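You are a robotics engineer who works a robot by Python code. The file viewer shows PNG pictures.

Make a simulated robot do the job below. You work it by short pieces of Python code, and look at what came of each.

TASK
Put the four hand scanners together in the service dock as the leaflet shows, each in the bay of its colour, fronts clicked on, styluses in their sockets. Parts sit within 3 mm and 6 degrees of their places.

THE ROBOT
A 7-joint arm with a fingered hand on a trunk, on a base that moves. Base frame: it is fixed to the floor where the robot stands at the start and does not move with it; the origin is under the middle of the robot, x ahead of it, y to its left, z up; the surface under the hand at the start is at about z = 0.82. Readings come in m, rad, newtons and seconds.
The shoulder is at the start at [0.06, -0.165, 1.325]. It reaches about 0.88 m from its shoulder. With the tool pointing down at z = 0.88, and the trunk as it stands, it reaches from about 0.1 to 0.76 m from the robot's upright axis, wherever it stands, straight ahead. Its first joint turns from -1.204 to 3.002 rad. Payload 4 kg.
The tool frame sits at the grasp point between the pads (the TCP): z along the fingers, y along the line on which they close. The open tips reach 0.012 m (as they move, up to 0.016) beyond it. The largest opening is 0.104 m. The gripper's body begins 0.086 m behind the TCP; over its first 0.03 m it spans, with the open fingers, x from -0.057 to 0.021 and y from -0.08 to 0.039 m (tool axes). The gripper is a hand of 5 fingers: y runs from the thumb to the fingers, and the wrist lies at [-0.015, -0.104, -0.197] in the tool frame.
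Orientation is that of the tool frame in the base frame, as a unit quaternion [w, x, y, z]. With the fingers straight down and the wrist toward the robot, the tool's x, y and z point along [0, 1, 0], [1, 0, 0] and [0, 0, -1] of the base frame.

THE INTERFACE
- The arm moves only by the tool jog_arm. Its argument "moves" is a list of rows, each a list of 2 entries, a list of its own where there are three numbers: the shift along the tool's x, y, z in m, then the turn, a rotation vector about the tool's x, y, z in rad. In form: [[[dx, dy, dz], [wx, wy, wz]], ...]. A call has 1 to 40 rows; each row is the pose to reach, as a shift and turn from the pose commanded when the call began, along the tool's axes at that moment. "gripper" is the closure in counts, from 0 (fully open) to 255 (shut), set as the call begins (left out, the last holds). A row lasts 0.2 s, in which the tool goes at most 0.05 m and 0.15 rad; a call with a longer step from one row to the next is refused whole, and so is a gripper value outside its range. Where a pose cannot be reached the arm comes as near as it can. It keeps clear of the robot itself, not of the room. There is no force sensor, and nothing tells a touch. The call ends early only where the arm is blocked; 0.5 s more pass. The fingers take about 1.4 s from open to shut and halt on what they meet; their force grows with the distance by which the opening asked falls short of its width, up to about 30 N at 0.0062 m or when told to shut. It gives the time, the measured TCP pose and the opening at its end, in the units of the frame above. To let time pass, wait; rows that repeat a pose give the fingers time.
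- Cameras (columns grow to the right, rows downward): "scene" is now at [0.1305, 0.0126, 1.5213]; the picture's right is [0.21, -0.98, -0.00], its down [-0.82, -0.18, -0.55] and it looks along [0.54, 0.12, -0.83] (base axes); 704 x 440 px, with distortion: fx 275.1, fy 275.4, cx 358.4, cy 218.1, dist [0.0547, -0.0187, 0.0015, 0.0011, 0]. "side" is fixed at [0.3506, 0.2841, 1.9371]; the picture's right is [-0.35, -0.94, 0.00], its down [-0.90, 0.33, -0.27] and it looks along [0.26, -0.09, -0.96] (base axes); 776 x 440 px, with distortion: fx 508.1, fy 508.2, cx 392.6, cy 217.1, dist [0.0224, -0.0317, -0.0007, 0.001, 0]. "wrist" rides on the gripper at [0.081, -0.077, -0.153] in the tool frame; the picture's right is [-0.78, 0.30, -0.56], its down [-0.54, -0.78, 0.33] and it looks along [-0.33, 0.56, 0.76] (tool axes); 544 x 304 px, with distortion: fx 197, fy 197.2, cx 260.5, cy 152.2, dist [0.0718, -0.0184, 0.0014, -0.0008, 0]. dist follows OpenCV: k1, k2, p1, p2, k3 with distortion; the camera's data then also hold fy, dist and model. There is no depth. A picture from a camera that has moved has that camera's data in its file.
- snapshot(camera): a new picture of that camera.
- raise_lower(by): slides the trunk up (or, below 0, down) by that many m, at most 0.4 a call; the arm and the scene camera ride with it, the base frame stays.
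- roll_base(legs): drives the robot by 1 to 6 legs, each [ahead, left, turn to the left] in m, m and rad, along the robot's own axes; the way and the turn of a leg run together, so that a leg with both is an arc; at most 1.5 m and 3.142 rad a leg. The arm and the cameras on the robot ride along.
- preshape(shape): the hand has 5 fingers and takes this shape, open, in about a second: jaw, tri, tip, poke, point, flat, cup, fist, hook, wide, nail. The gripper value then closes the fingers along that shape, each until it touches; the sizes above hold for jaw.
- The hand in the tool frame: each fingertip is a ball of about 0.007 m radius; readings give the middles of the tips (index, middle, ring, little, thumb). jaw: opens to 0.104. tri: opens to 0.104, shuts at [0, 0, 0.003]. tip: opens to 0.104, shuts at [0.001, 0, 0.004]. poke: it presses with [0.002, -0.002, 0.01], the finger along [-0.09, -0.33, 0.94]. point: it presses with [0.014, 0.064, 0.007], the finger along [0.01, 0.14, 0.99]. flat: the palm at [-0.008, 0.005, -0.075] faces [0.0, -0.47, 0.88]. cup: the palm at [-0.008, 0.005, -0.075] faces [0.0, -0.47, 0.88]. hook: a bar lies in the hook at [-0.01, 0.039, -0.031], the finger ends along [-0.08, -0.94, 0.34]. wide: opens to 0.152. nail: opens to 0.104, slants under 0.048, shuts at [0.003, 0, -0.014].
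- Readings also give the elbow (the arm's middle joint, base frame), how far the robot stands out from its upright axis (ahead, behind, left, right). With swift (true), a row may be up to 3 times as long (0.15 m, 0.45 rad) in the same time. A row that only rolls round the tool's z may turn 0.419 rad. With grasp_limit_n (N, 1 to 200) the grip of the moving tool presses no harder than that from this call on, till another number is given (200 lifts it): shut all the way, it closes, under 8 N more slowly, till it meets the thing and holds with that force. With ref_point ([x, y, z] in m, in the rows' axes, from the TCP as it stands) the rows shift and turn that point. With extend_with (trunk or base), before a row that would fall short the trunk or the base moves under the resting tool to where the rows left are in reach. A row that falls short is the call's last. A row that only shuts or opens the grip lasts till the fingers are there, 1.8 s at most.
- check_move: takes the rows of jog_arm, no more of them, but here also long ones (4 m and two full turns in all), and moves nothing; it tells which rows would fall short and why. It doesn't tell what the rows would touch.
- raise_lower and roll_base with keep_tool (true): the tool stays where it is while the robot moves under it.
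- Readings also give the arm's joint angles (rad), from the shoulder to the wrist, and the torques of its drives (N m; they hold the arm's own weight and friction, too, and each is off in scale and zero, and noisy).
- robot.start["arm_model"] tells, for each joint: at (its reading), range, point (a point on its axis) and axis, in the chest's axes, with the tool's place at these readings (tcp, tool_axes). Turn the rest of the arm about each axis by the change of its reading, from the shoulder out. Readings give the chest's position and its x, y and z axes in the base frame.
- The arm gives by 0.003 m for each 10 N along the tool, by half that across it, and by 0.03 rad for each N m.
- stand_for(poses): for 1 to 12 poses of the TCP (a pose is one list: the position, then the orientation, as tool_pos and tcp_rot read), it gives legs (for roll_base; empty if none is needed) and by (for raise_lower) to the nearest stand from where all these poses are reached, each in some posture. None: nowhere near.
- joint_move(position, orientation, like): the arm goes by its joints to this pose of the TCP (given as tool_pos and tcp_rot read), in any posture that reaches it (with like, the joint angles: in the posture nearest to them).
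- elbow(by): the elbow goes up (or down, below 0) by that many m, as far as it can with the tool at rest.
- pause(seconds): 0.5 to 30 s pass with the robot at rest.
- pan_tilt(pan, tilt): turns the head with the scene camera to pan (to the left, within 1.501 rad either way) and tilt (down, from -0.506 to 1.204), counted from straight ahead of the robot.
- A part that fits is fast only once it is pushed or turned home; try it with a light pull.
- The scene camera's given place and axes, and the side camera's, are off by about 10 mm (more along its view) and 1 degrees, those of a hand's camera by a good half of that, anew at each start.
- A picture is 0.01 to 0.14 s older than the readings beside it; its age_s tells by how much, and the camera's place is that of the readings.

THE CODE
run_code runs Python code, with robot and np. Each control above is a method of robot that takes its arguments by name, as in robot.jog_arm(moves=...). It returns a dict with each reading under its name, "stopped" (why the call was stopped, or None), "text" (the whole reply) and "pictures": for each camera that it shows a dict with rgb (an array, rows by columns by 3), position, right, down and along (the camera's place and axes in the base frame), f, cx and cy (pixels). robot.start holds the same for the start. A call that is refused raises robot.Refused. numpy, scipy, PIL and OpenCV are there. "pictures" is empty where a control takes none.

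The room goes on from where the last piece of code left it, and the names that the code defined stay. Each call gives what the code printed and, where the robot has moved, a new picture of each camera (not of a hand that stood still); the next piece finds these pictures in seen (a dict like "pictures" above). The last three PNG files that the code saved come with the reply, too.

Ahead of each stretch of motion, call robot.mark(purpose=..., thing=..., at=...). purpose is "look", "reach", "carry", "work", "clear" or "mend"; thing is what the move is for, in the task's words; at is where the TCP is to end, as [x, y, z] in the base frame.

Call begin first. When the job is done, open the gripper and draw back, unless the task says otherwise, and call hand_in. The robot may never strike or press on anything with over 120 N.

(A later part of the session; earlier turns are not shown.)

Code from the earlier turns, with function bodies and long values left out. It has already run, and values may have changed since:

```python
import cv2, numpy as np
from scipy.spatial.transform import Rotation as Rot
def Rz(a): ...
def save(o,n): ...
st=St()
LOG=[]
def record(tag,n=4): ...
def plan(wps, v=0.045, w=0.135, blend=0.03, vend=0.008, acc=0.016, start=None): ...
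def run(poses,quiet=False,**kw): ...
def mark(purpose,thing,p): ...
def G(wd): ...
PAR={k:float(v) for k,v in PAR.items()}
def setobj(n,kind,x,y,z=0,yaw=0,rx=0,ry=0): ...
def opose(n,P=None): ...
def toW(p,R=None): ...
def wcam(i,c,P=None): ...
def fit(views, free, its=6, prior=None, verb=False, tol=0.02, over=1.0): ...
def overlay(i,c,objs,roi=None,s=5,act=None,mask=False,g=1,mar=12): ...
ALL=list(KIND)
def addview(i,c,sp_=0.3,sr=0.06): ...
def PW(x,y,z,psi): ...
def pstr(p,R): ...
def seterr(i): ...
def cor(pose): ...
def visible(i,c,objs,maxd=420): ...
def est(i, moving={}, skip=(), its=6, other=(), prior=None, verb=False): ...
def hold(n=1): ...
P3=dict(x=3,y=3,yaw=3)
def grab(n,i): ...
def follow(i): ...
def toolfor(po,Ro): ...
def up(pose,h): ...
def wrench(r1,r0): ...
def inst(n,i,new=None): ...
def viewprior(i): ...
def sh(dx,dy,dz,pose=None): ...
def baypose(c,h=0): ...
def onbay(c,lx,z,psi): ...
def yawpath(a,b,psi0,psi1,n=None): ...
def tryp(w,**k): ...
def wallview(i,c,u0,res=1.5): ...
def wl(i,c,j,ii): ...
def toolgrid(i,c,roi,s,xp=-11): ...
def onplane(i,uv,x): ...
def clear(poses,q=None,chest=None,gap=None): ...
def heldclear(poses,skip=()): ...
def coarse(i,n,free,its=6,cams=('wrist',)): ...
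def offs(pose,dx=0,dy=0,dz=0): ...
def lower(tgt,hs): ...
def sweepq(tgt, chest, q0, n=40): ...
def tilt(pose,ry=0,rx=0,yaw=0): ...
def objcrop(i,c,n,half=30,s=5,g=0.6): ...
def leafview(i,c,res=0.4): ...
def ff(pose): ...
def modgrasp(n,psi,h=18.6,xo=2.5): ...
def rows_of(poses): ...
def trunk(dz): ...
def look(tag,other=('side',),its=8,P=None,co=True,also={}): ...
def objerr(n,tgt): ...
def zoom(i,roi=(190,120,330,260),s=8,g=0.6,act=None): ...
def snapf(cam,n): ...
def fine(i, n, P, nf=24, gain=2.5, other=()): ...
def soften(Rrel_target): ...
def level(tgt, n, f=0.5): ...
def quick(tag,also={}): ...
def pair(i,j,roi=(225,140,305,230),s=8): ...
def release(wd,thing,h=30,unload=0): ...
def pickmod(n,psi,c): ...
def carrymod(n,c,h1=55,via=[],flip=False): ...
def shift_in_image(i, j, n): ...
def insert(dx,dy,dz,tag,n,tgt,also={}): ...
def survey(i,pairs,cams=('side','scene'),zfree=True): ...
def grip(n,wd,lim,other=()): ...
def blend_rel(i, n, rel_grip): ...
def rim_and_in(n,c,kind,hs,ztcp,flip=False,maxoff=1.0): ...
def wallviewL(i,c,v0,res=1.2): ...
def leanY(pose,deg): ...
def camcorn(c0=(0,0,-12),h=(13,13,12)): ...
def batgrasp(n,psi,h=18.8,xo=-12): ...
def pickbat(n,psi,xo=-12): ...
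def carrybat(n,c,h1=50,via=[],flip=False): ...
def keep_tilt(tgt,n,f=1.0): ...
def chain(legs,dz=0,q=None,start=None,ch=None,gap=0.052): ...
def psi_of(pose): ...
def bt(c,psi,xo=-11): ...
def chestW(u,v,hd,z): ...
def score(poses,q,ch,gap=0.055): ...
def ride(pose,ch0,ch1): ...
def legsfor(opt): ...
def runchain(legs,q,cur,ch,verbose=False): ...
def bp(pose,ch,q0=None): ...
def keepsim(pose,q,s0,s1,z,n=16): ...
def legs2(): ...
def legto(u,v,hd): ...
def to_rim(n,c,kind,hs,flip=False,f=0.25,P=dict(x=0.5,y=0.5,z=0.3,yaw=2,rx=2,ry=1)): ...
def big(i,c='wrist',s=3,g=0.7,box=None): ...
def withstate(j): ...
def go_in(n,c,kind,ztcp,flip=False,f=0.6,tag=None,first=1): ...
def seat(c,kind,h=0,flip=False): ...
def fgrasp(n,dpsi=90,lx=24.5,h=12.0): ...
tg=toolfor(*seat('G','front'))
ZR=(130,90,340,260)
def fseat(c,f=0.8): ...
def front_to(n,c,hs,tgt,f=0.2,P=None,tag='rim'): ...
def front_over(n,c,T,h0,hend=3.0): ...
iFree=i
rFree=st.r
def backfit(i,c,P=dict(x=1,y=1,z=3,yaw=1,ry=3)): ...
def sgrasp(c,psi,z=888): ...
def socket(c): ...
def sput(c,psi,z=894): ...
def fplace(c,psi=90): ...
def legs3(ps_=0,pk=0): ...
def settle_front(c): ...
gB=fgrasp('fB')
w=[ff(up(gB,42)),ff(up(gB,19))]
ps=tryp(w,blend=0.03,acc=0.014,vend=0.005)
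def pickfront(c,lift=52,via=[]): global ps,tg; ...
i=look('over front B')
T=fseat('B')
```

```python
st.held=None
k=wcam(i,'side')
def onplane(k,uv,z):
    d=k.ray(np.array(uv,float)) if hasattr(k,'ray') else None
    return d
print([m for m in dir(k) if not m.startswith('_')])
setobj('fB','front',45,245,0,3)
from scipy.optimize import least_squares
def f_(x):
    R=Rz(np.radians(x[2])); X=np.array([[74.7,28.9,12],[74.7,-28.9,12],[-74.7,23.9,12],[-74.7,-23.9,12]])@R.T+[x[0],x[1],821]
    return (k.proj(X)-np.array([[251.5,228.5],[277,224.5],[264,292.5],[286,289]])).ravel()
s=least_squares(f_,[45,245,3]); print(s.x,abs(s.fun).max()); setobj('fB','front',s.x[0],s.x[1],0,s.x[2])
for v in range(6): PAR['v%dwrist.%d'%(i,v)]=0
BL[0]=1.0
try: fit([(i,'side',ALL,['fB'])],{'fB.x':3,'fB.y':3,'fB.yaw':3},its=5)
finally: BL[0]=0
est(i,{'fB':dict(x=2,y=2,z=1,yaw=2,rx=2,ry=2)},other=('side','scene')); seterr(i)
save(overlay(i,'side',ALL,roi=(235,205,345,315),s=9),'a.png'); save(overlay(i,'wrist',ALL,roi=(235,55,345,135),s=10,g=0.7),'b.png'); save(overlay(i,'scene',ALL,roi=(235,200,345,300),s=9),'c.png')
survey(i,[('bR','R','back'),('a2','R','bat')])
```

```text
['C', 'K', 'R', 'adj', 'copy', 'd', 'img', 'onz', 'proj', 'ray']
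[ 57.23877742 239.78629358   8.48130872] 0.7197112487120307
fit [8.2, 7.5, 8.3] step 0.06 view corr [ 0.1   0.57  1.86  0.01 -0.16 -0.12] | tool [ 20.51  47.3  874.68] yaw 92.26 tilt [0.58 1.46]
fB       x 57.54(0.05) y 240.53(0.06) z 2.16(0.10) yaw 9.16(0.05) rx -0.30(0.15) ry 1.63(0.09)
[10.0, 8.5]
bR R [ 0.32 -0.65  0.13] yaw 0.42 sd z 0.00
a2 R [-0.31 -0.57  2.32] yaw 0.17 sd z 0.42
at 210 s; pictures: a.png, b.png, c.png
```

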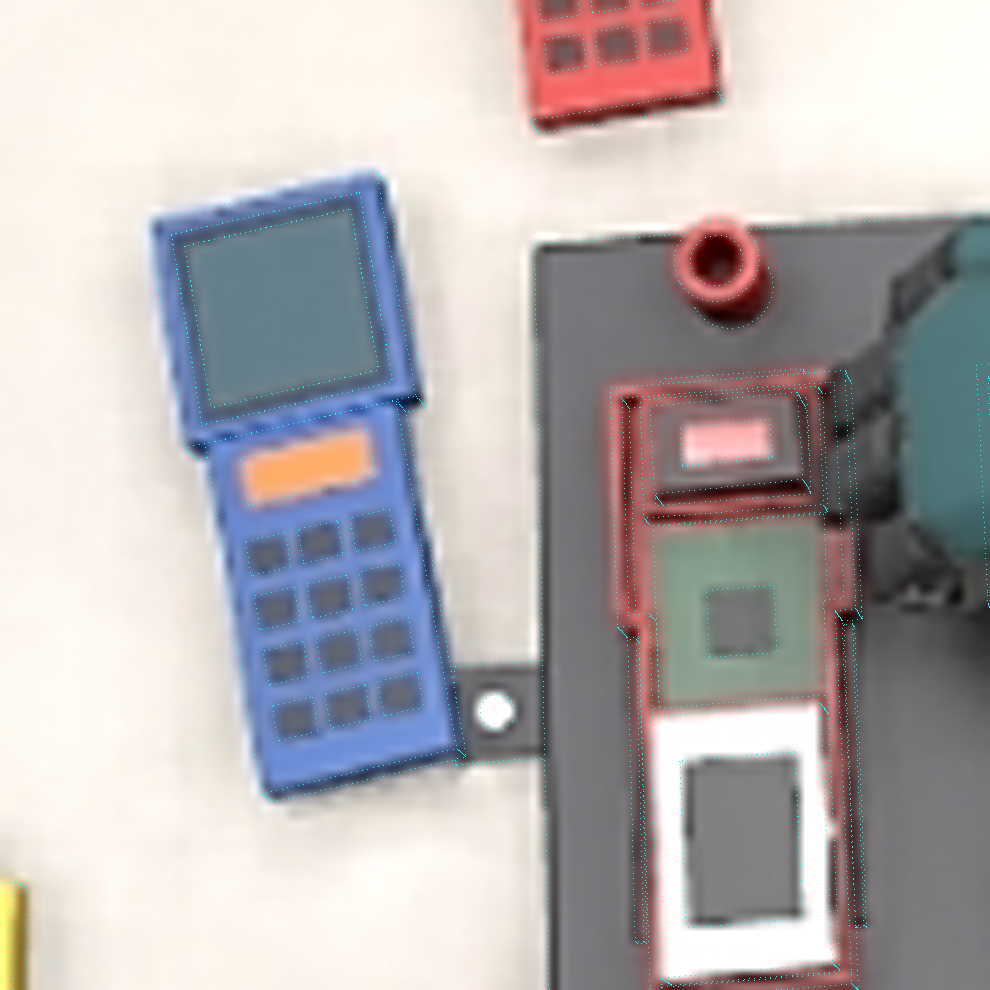

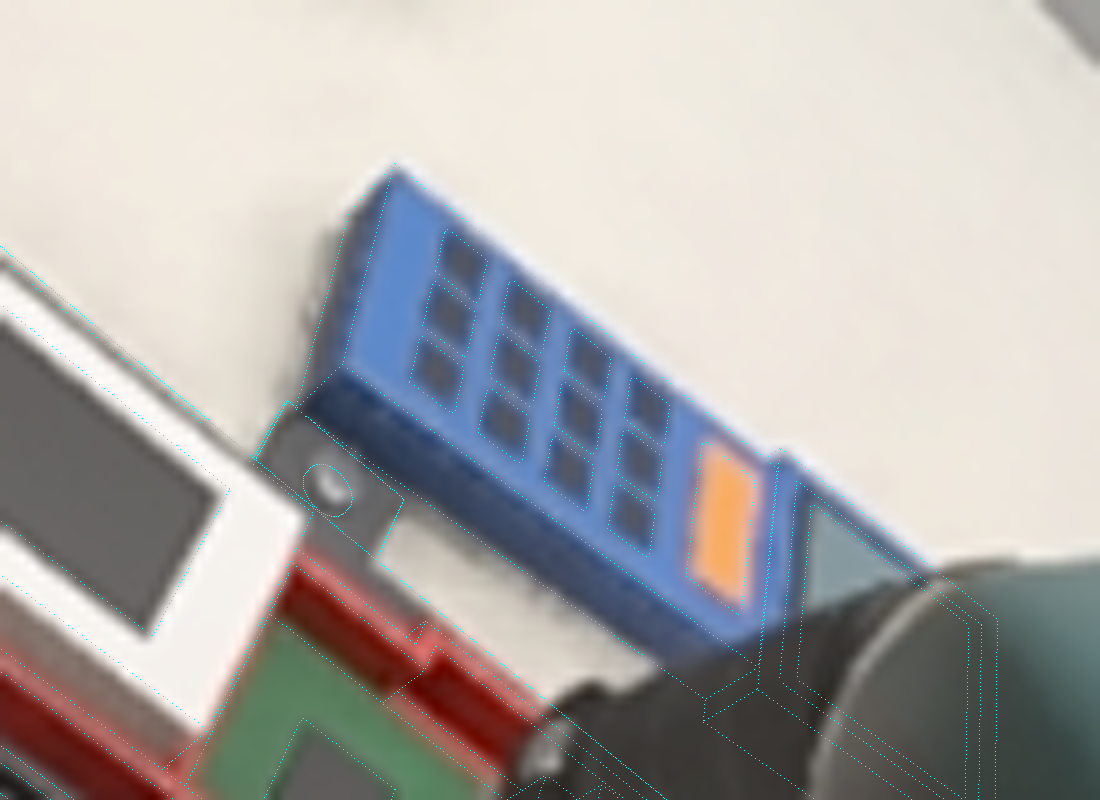

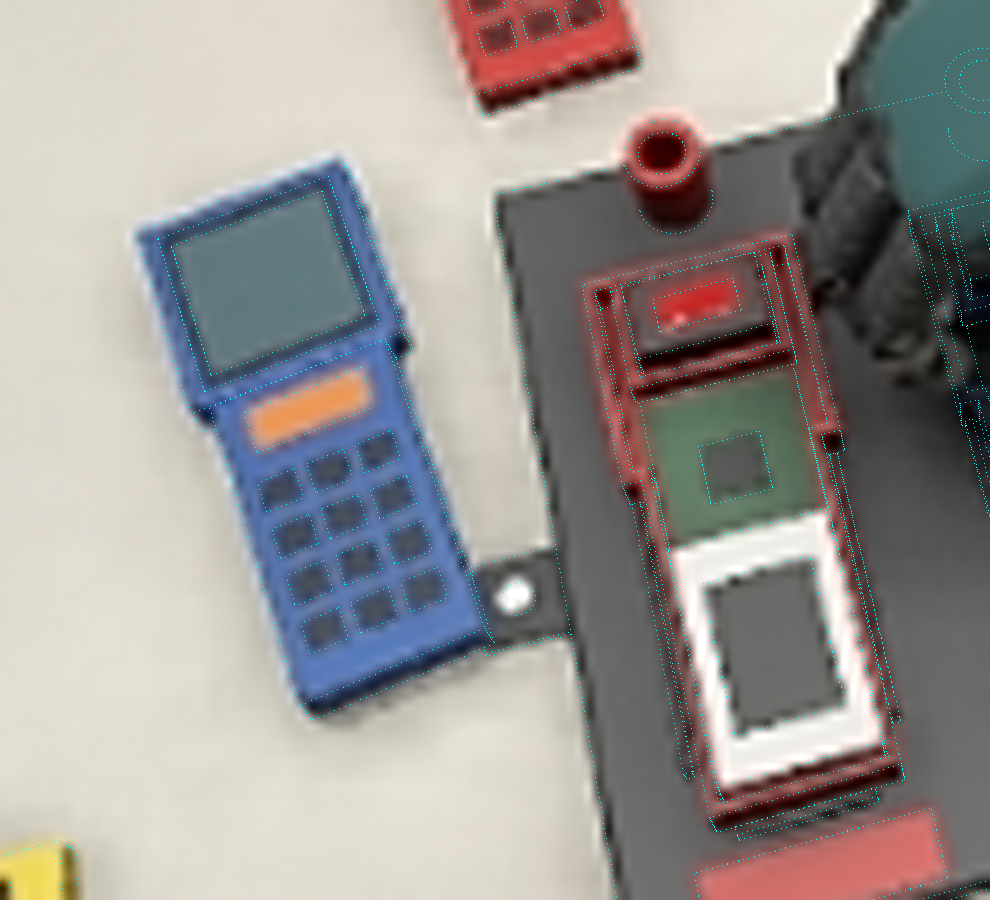

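```python
def fgrasp(n,dpsi=90,lx=27,h=10.7,lean=2):
    p,R=opose(n); q=p+R@[lx,0,h]; return leanY(PW(q[0],q[1],q[2],PAR[n+'.yaw']+dpsi),lean+PAR[n+'.ry'])
gB=fgrasp('fB'); print(toW(*gB)); cur=(st.p,st.R)
w=[up(cur,16),ff(up(gB,52)),ff(up(gB,21))]
ps=tryp(w,blend=0.03,acc=0.014,vend=0.005)
mark('mend','blue front',gB[0]); run(ps,gripper=G(0.068))
i=look('over fB 2',also={'fB':dict(x=1,y=1,z=0.5,yaw=1,ry=0.5)}); save(zoom(i,roi=ZR,s=6),'a.png')
```

```text
(array([ 84.47339087, 244.92862658, 833.09774544]), array([[-0.98528416, -0.15911592, -0.06242788],
       [-0.15879749,  0.98725991, -0.01006145],
       [ 0.06323348,  0.        , -0.99799876]]))
sim ok True q_end [ 1.01  0.74 -1.46  1.67  1.55 -0.81 -0.61] margin 0.38 maxstep 0.13 elbow [  32. -148. 1130.] {}
9 every row is in reach

t=212.3 stopped None | dock [ 85.8 245.  853.4] yaw 99.13 err mm [-0.2 -0.  -0.3] rot err deg [-0.08  0.27 -0.03] gap 0.068
  q [1.031, 0.74, -1.494, 1.679, 1.55, -0.789, -0.593] tau [12.9, 2.1, 4.81, 2.99, 0.12, 0.7, -0.01] elbow [ 0.034 -0.145  1.133]
fit [8.9] step 0.06 view corr [ 0.23 -0.2   0.4   0.13 -0.08  0.08] | tool [ 84.83 246.32 852.98] yaw 99.13 tilt [-0.62  3.85]
fB       x 57.60(0.04) y 240.31(0.05) z 2.23(0.13) yaw 9.07(0.07) rx -0.30 ry 1.05(0.16)
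arm err [-1.1   1.3  -0.74] [-0.04  0.28 -0.02]
at 212 s; pictures: scene, wrist, side, a.png
```

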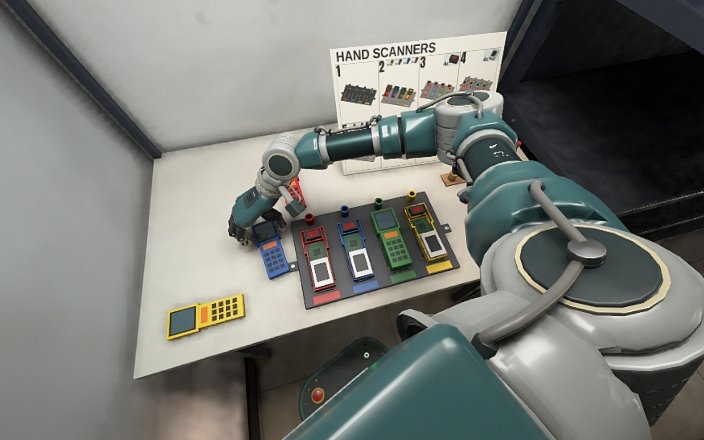

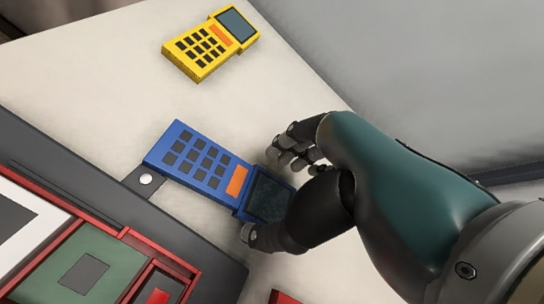

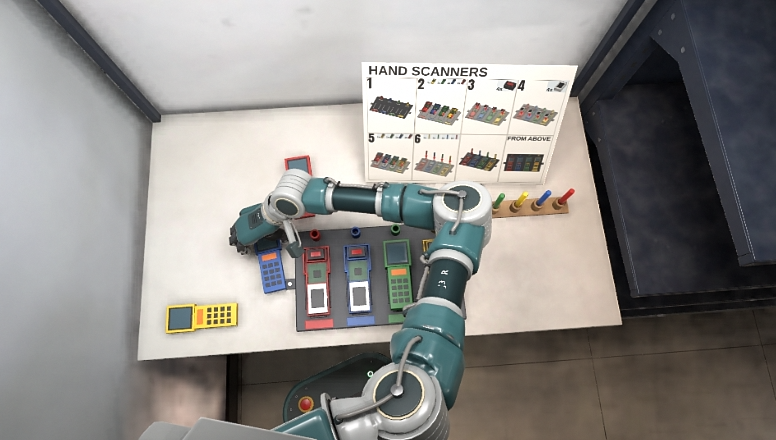

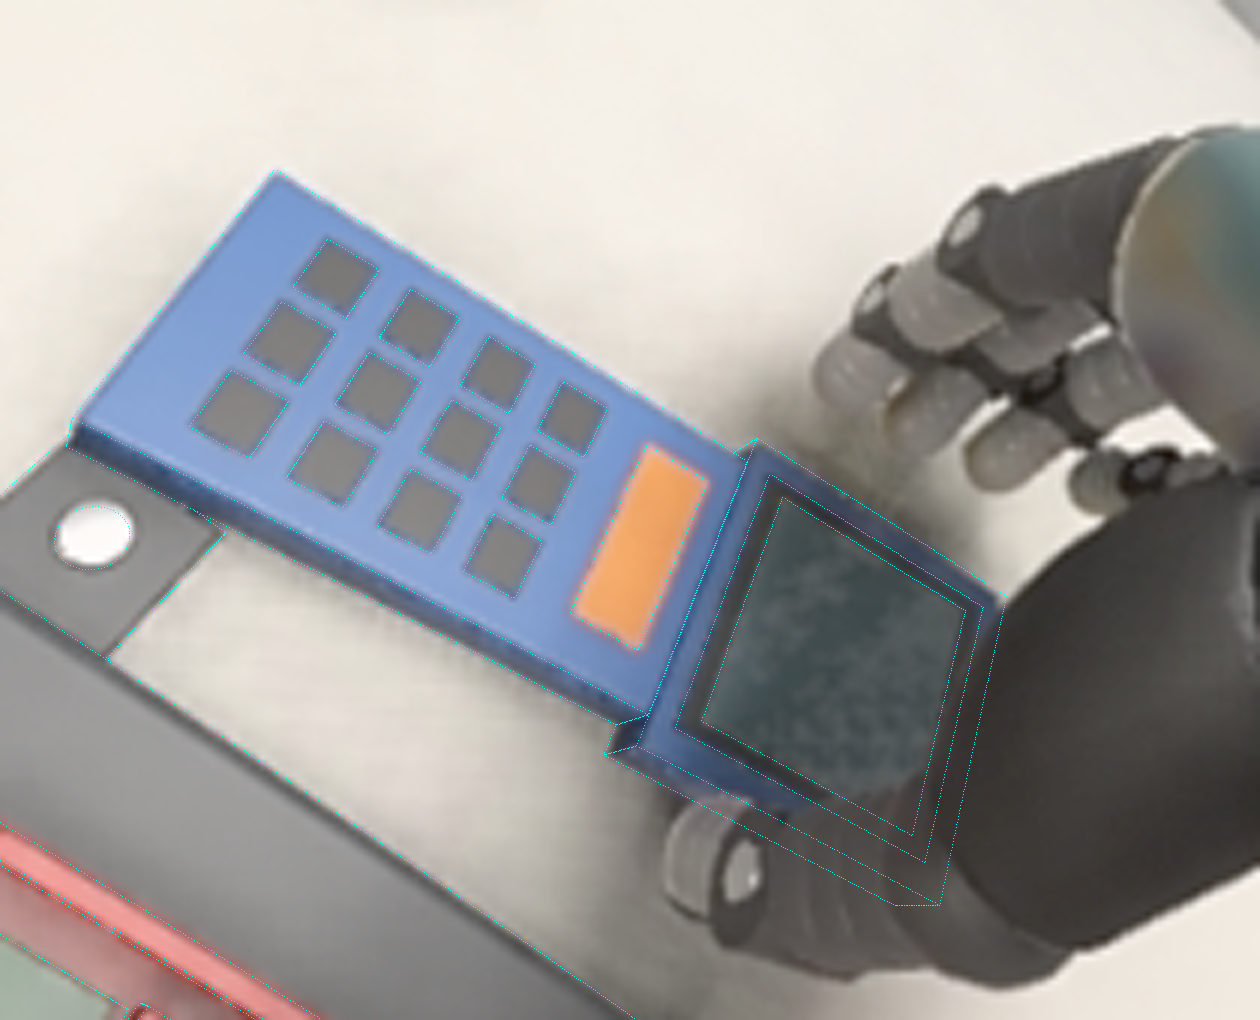

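```python
def pickfront(c,g,lift=52,via=[]):
    global ps,tg
    n='f'+c; r0=st.r
    run(plan([cor(g)],vend=0.003,acc=0.006)); wrench(st.r,r0)
    r=run(hold(1),gripper=G(0.0505),grasp_limit_n=15); print(r['fingertips']); i=record('grip '+n,6); addview(i,'wrist')
    coarse(i,n,P3); est(i,{n:P3},its=4); est(i,{n:dict(x=1,y=1,z=0.7,yaw=1,ry=0.7)},other=('side',),its=5); grab(n,i); seterr(i)
    save(zoom(i,roi=ZR,s=6),'a.png')
    st.rel=(st.rel[0]+[-0.5,-0.6,0.7],st.rel[1]@Rot.from_euler('ZY',[0.5,-1.2],degrees=True).as_matrix()); st.rel0=st.rel
    tg=toolfor(*fseat(c)); cur=(st.p,st.R)
    ps=tryp([up(cur,lift)]+via+[ff(up(tg,34)),ff(up(tg,16))],blend=0.025,acc=0.012,vend=0.005); heldclear(ps); return i
PAR['fB.ry']=1.3
i=pickfront('B',fgrasp('fB',h=10.3),56)
```

```text
t=213.3 stopped None | dock [ 85.8 243.7 833.4] yaw 99.13 err mm [ 0.2  0.4 -0.3] rot err deg [-0.18  0.39  0.04] gap 0.0678
  q [0.998, 0.728, -1.501, 1.648, 1.532, -0.761, -0.62] tau [12.23, 1.5, 4.74, 2.39, 0.18, 0.56, -0.09] elbow [ 0.031 -0.146  1.128]
F [-2.8 -2.2  2.5] M [ 0.18 -0.8  -0.57] | F only [-0.1 -0.4  1.5]
t=214.6 stopped None | dock [ 86.2 243.3 833.3] yaw 99.13 err mm [ 0.6 -0.  -0.4] rot err deg [-0.18  0.39  0.04] gap 0.0516
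  q [0.998, 0.73, -1.501, 1.648, 1.532, -0.761, -0.62] tau [13.66, 2.0, 5.42, 3.0, 0.32, 0.53, -0.06] elbow [ 0.031 -0.146  1.128]
[[0.0067, 0.0321, 0.004], [-0.0098, 0.0336, 0.0043], [-0.0276, 0.0347, -0.0002], [-0.0425, 0.0307, -0.0123], [0.0002, -0.0341, 0.0025]]
fit [9.4] step 0.20 view corr [-0.11  0.24  0.81  0.11  0.1  -0.1 ] | tool [ 84.5  244.41 833.16] yaw 99.11 tilt [-0.71  3.41]
fB       x 57.66(0.02) y 240.17(0.04) z 2.23 yaw 7.65(0.05) rx -0.30 ry 1.30
fit [8.5, 8.6] step 0.02 view corr [-0.19  0.34  0.67  0.12  0.08 -0.08] | tool [ 84.45 244.57 833.08] yaw 99.13 tilt [-0.7   3.39]
fB       x 57.64(0.03) y 240.42(0.06) z 2.01(0.12) yaw 7.57(0.07) rx -0.30 ry 1.03(0.14)
in hand [26.48  0.19 11.68] [-1.56 -2.43 -0.05]
sim ok True q_end [ 0.88  1.38 -1.5   2.08  1.68 -0.61 -0.8 ] margin 0.40 maxstep 0.13 elbow [ -77. -310. 1217.] {}
10 every row is in reach

held {'dock': 1.6, 'bB': 16.8, 'a1': 6.8, 'a2': 23.5, 'm2': 8.6}
at 215 s; pictures: scene, wrist, side, a.png
```

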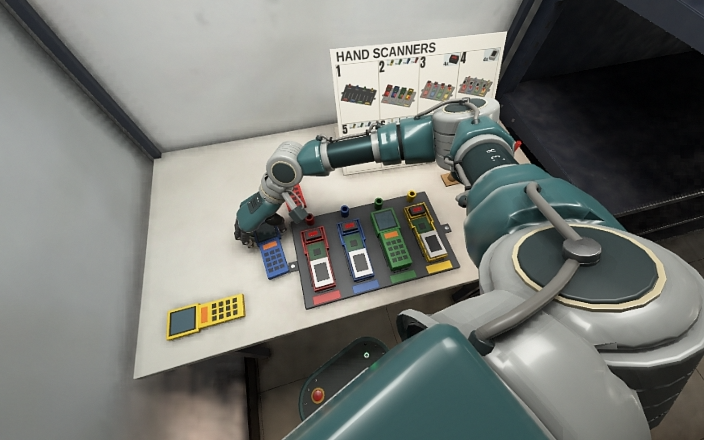

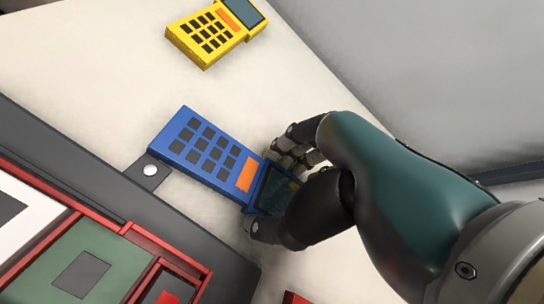

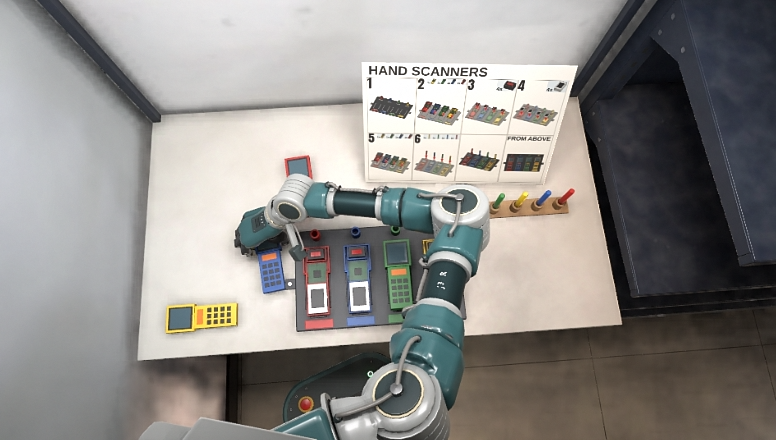

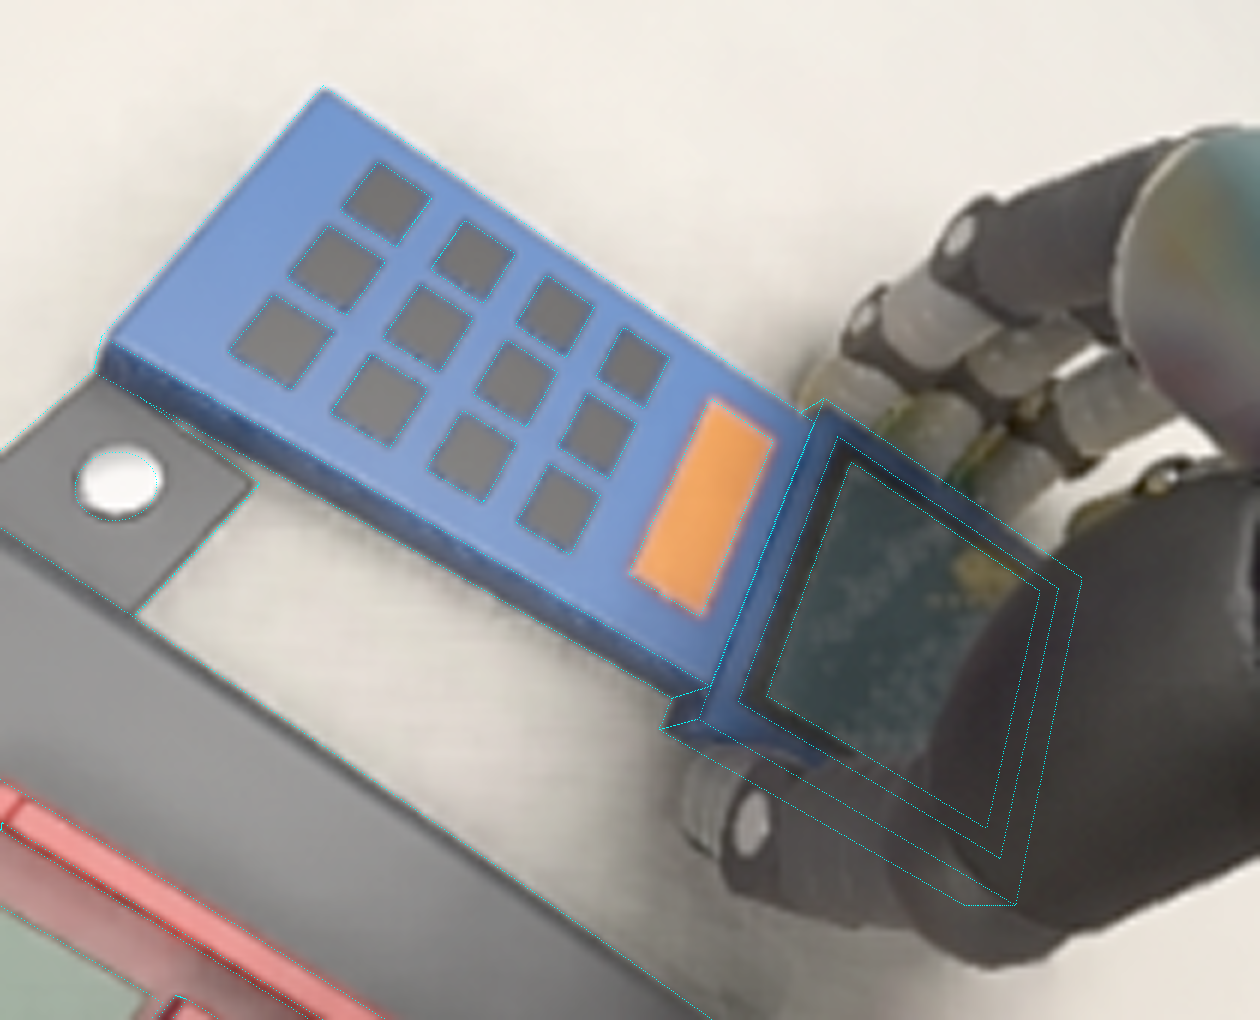

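```python
relG=st.rel; mark('carry','blue front',tg[0])
run(plan([up((st.p,st.R),26)],acc=0.007,vend=0.006)); i=look('lift fB'); print(st.r['fingertips']); print(relG[0]); save(zoom(i,roi=ZR,s=6),'a.png')
```

```text
t=215.6 stopped None | dock [ 86.3 242.8 859.9] yaw 99.02 err mm [ 0.8 -0.6  0.2] rot err deg [-0.19  0.39 -0.08] gap 0.0524
  q [1.047, 0.752, -1.504, 1.703, 1.539, -0.787, -0.572] tau [13.5, 1.04, 5.3, 2.56, 0.23, 0.58, 0.03] elbow [ 0.034 -0.148  1.142]
fit [8.8, 7.9] step 0.02 view corr [ 0.43 -0.34  0.47  0.15  0.03 -0.03] | tool [ 84.37 244.41 859.34] yaw 99.10 tilt [-0.7   3.33]
fB       x 57.84(0.03) y 239.79(0.07) z 28.57(0.12) yaw 7.95(0.07) rx -0.63(0.13) ry 1.43(0.14)
in hand [26.3  -0.34 11.34] [-1.14 -1.97 -0.4 ]
arm err [-1.21  1.07 -0.31] [-0.22  0.35  0.  ]
[[0.006, 0.0339, 0.0041], [-0.0098, 0.0336, 0.0043], [-0.0276, 0.0347, -0.0002], [-0.0428, 0.0295, -0.0118], [0.0003, -0.0349, 0.0032]]
[25.98025879 -0.4123208  12.38281533]
at 216 s; pictures: scene, wrist, side, a.png
```

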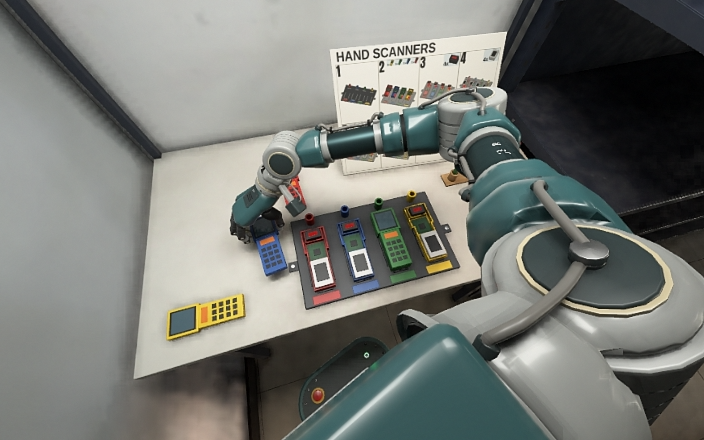

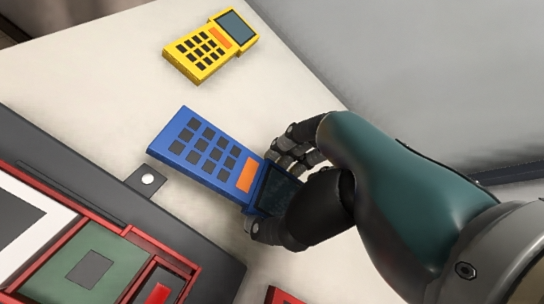

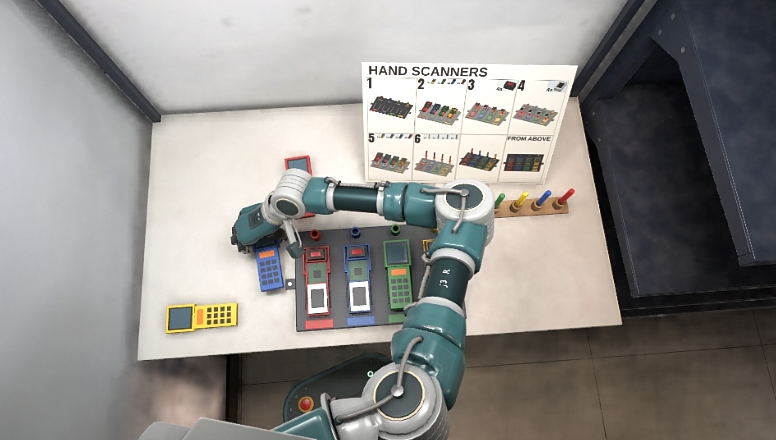

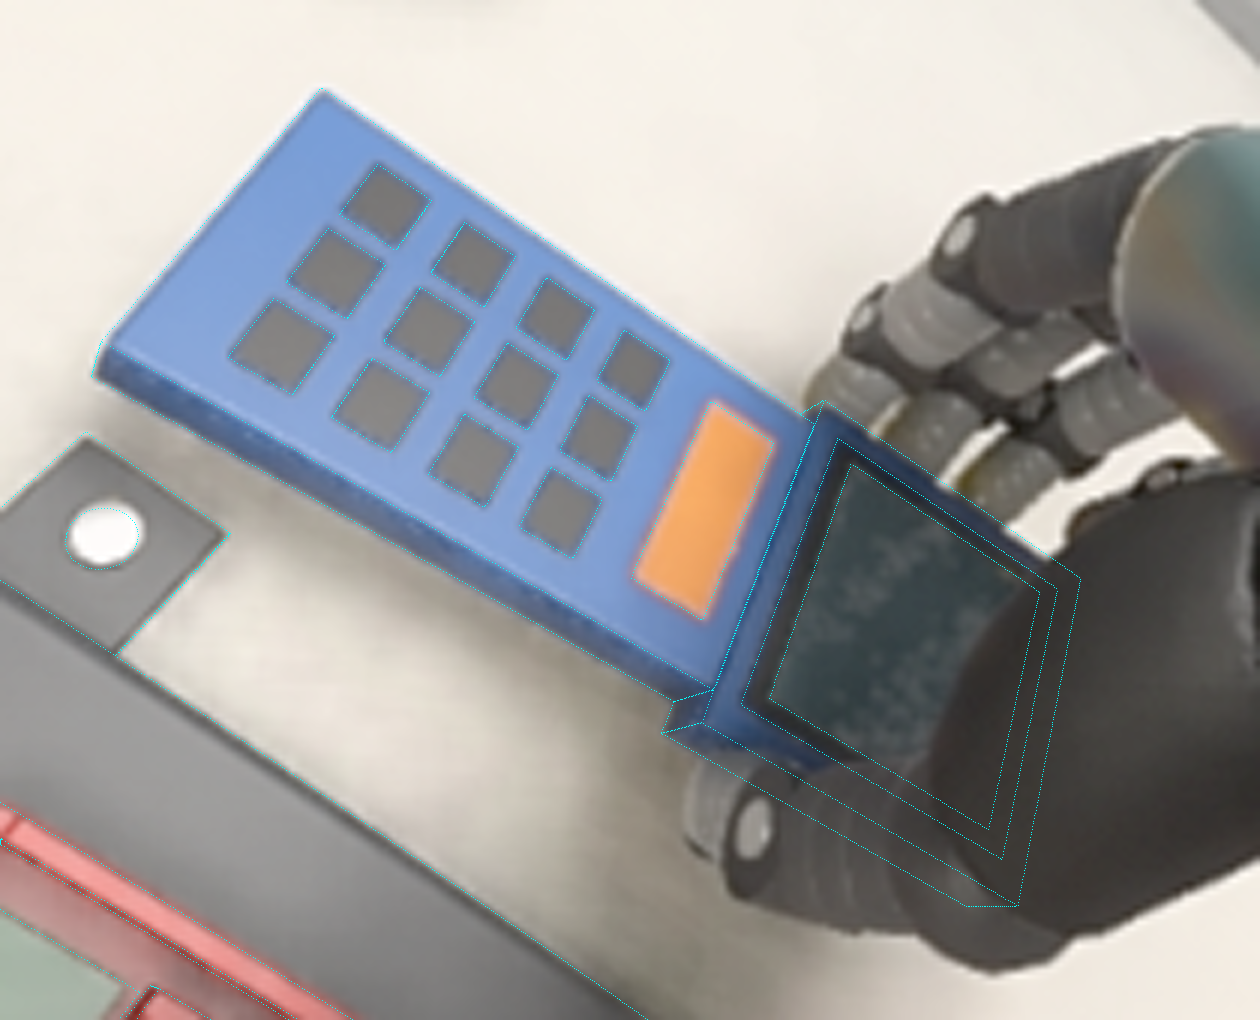

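```python
T=fseat('B'); tg=toolfor(*T); cur=(st.p,st.R); FF=st.ep.copy()
ps=tryp([up(cur,28),ff(up(tg,31)),ff(up(tg,15))],blend=0.025,acc=0.012,vend=0.005); heldclear(ps)
run(ps); i=look('over front B'); objerr('fB',T); print(st.r['fingertips']); save(zoom(i,roi=ZR,s=6),'a.png')
```

```text
sim ok True q_end [ 0.89  1.39 -1.53  2.1   1.65 -0.57 -0.79] margin 0.39 maxstep 0.14 elbow [ -80. -312. 1220.] {}
9 every row is in reach

held {'dock': 18.0, 'bB': 16.5, 'a1': 6.5, 'a2': 22.8, 'm1': 24.7, 'm2': 8.3}
t=218.0 stopped None | dock [ 24.7  44.7 870.9] yaw 91.30 err mm [ 0.4 -0.1 -1.6] rot err deg [-0.08  0.4   0.02] gap 0.0524
  q [0.85, 1.386, -1.48, 2.105, 1.632, -0.588, -0.77] tau [6.49, 6.29, 3.93, 2.77, 0.2, 0.46, 0.02] elbow [-0.08  -0.31   1.215]
fit [6.7, 9.0] step 0.01 view corr [-0.18 -0.69  1.65  0.08  0.02 -0.05] | tool [ 23.63  45.65 872.21] yaw 91.25 tilt [0.29 2.22]
fB       x -3.19(0.05) y 44.98(0.09) z 41.11(0.14) yaw 0.08(0.09) rx -0.01(0.16) ry 0.76(0.19)
in hand [26.42 -0.15 11.12] [-1.17 -1.46 -0.31]
arm err [-0.75  0.78 -0.25] [-0.1   0.25 -0.03]
fB off target [ 0.3  -0.1  15.41] rot xyz [-0.01  0.76 -0.05]
[[0.006, 0.0339, 0.0041], [-0.0098, 0.0336, 0.0043], [-0.0276, 0.0347, -0.0002], [-0.0428, 0.0295, -0.0118], [0.0003, -0.0349, 0.0032]]
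at 218 s; pictures: scene, wrist, side, a.png
```

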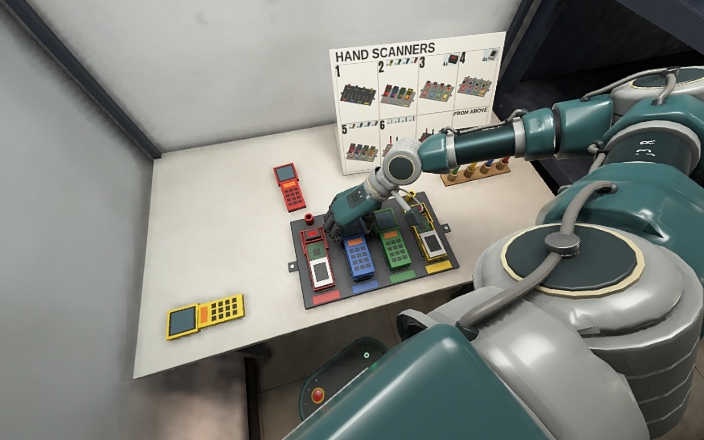

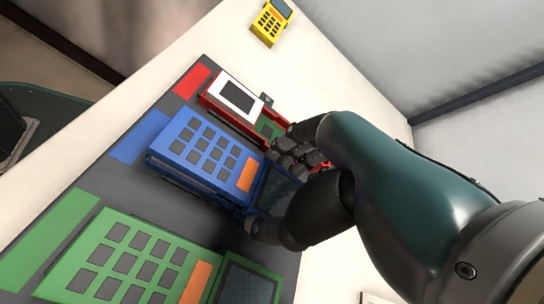

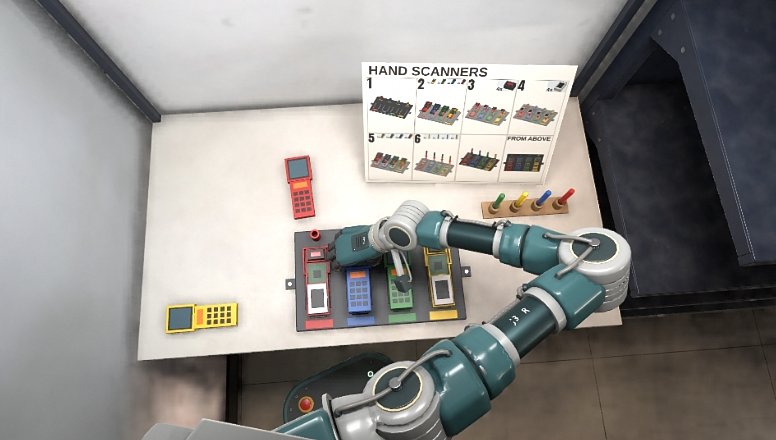

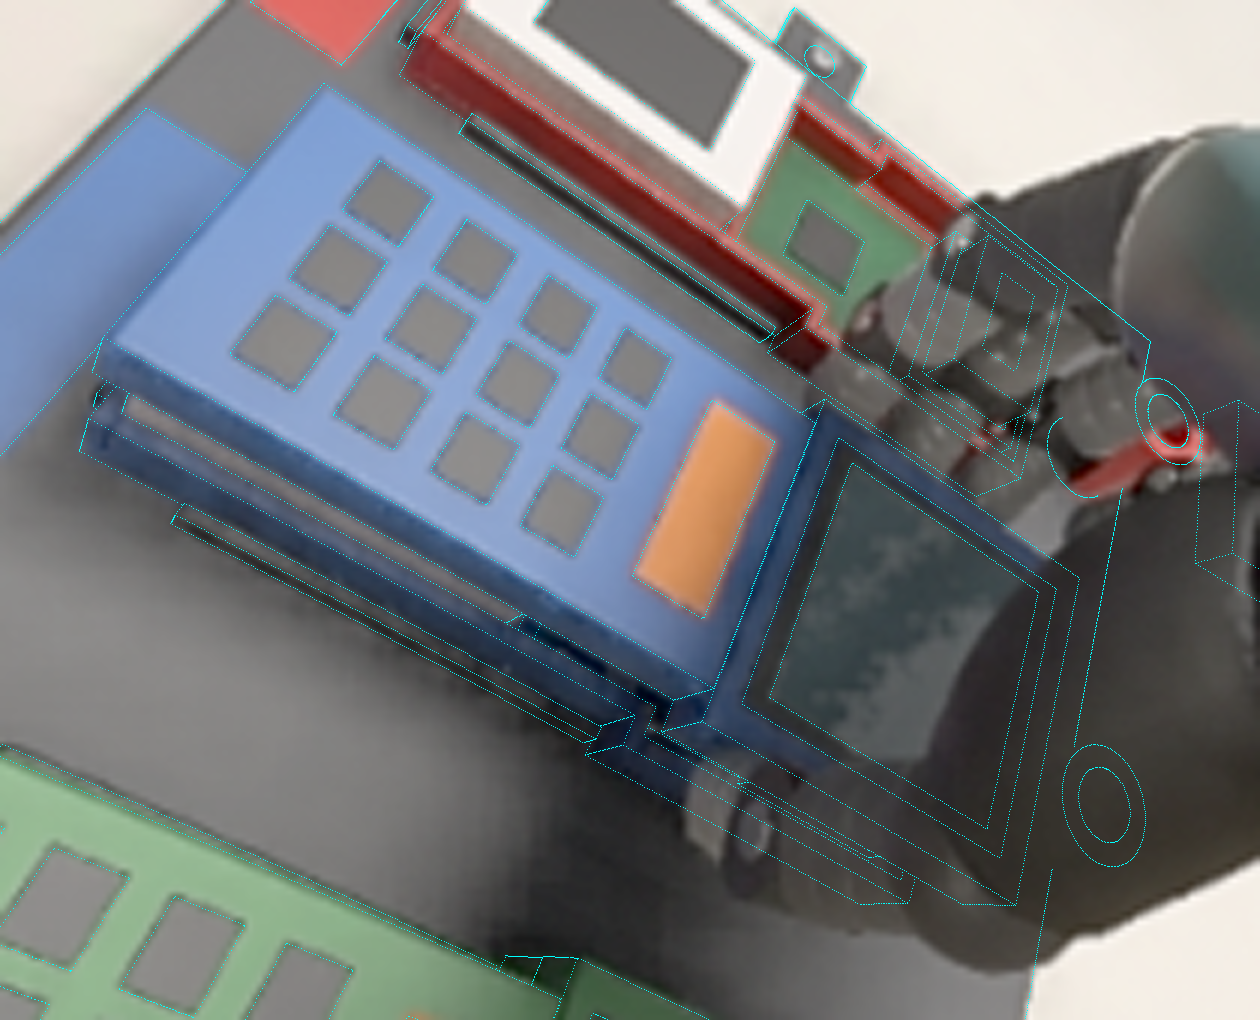

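```python
def front_over(n,c,T,h0,hend=2.6,f=0.4):
    S=fseat(c,0.25); j=len(LOG)-1
    run(lower(keep_tilt(T,n,f),[h0-1,h0-3.2,9.2,6.6])+lower(keep_tilt(S,n,f),[hend+1.4,hend]))
    i=look('low front %s'%c,co=False,P=dict(x=1,y=1,z=1,yaw=1,rx=1,ry=2)); objerr(n,seat(c,'front')); print(st.r['fingertips']); wrench(st.r,LOG[j]['r']); save(zoom(i,roi=ZR,s=6),'a.png'); return i
i=front_over('fB','B',offs(T,dx=-0.3),15.4)
```

```text
t=219.3 stopped None | dock [ 24.2  45.5 859.4] yaw 91.41 err mm [-0.6  0.2 -0.5] rot err deg [-0.24  0.37  0.09] gap 0.0524
  q [0.831, 1.367, -1.489, 2.086, 1.607, -0.564, -0.77] tau [6.12, 7.0, 3.59, 2.91, 0.09, 0.65, 0.04] elbow [-0.077 -0.308  1.212]
fit [7.1, 9.1] step 0.02 view corr [ 0.19 -0.3   1.63 -0.12 -0.14 -0.  ] | tool [ 23.91  46.9  860.29] yaw 91.27 tilt [0.19 1.81]
fB       x -2.54(0.05) y 45.68(0.10) z 28.85(0.15) yaw 0.75(0.09) rx 0.13(0.17) ry 0.56(0.20)
in hand [26.13 -0.67 11.26] [-0.52 -1.24 -0.08]
arm err [-0.86  1.57  0.42] [-0.22  0.29 -0.06]
fB off target [-0.18  0.11  3.14] rot xyz [0.13 0.56 0.62]
[[0.0064, 0.0331, 0.0043], [-0.0098, 0.0336, 0.0043], [-0.0276, 0.0347, -0.0002], [-0.0428, 0.0295, -0.0118], [0.0003, -0.0349, 0.0032]]
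F [ 2.7  1.5 -0.2] M [-0.25  0.77  0.52] | F only [-0.2 -0.2  0.5]
at 219 s; pictures: scene, wrist, side, a.png
```

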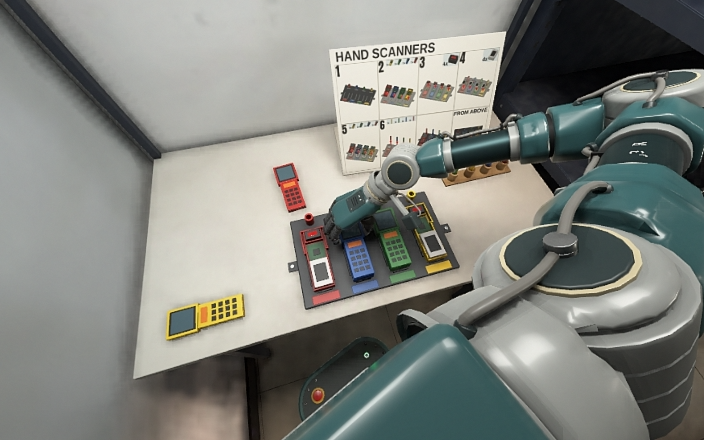

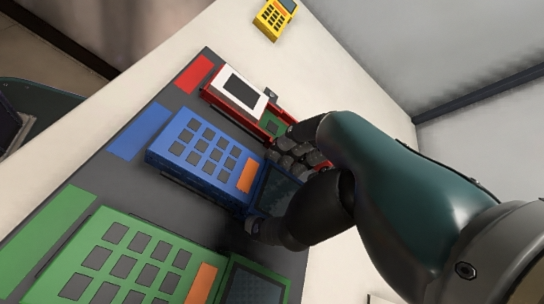

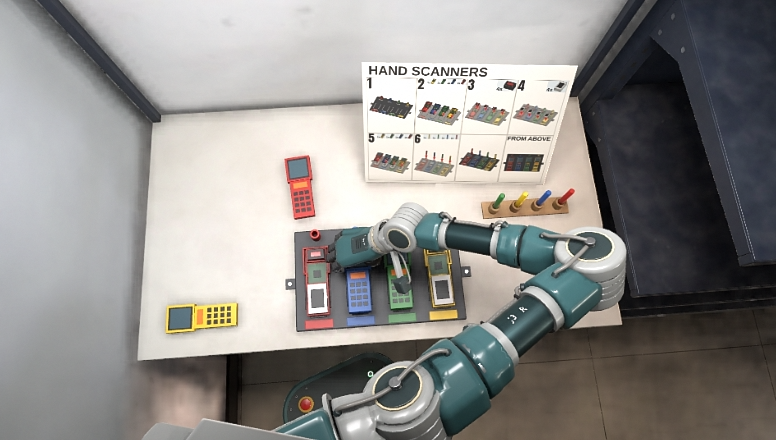

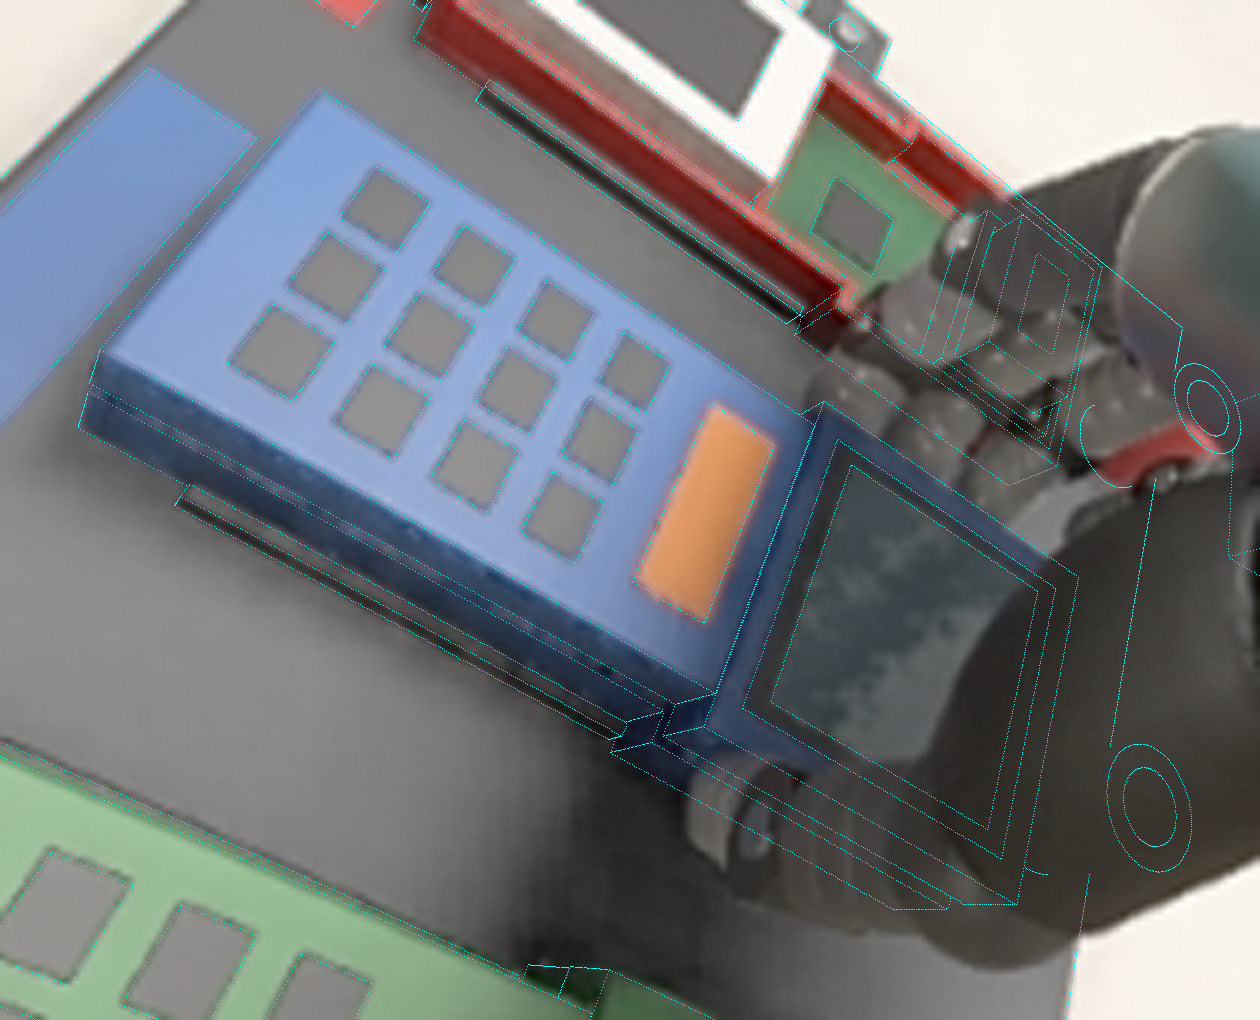

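```python
CN={'R':'red','B':'blue','G':'green','Y':'yellow'}
def press_front(c,depth=7.3):
    global rFree,iFree
    n='f'+c; iFree=len(LOG)-1; rFree=st.r; S=keep_tilt(fseat(c,0.15),n,0.5); h0=(opose(n)[0]-S[0])[2]
    mark('work',CN[c]+' front',toolfor(*S)[0])
    run(lower(S,[h0-0.8,0.6]),quiet=True) if False else None
    run(lower(S,[h0-0.8,0.8,-1.5,-4.5,-depth]),gripper=G(0.050),grasp_limit_n=22)
    i=look('press front '+c,co=False,P=dict(x=1,y=1,z=3,yaw=1,rx=1,ry=2),its=10); objerr(n,seat(c,'front')); print(st.r['fingertips']); wrench(st.r,rFree); save(zoom(i,roi=ZR,s=6),'a.png'); return i
print(G(0.050),G(0.0505))
def press_front(c,depth=7.3):
    global rFree,iFree
    n='f'+c; iFree=len(LOG)-1; rFree=st.r; S=keep_tilt(fseat(c,0.15),n,0.5); h0=(opose(n)[0]-S[0])[2]
    mark('work',CN[c]+' front',toolfor(*S)[0])
    run(lower(S,[h0-0.8,0.8,-1.5,-4.5,-depth]),grasp_limit_n=22)
    st.rel=(st.rel[0]+[0,0,-2],st.rel[1])
    i=look('press front '+c,co=False,P=dict(x=1,y=1,z=3,yaw=1,rx=1,ry=2),its=10); objerr(n,seat(c,'front')); print(st.r['fingertips']); wrench(st.r,rFree); save(zoom(i,roi=ZR,s=6),'a.png'); return i
i=press_front('B')
```

```text
132 131
t=220.6 stopped None | dock [ 25.5  44.7 854.5] yaw 90.83 err mm [ 0.8 -0.1  4.9] rot err deg [-0.08 -0.03  0.12] gap 0.0528
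  q [0.82, 1.361, -1.492, 2.077, 1.588, -0.545, -0.763] tau [3.23, 6.42, 1.14, -0.48, -0.46, 0.17, -0.19] elbow [-0.079 -0.311  1.208]
fit [7.1, 9.3] step 0.02 view corr [-0.04 -0.63  0.95  0.03 -0.07 -0.04] | tool [ 24.31  46.54 855.61] yaw 90.86 tilt [0.23 1.16]
fB       x -2.43(0.05) y 45.36(0.08) z 26.62(0.14) yaw 0.19(0.09) rx -0.69(0.15) ry -0.25(0.20)
in hand [26.58 -0.81  8.52] [-0.67 -1.41 -0.93]
arm err [-0.39  1.69  6.06] [-0.12 -0.08  0.15]
fB off target [-0.06 -0.21  0.91] rot xyz [-0.69 -0.26  0.06]
[[0.0052, 0.0334, 0.004], [-0.0115, 0.0336, 0.0028], [-0.027, 0.0325, -0.0016], [-0.0428, 0.0295, -0.0118], [0.0, -0.035, 0.0014]]
F [-5.2  0.1 13.9] M [-0.67 -1.03 -0.65] | F only [-2.  -0.8 12.9]
at 221 s; pictures: scene, wrist, side, a.png
```

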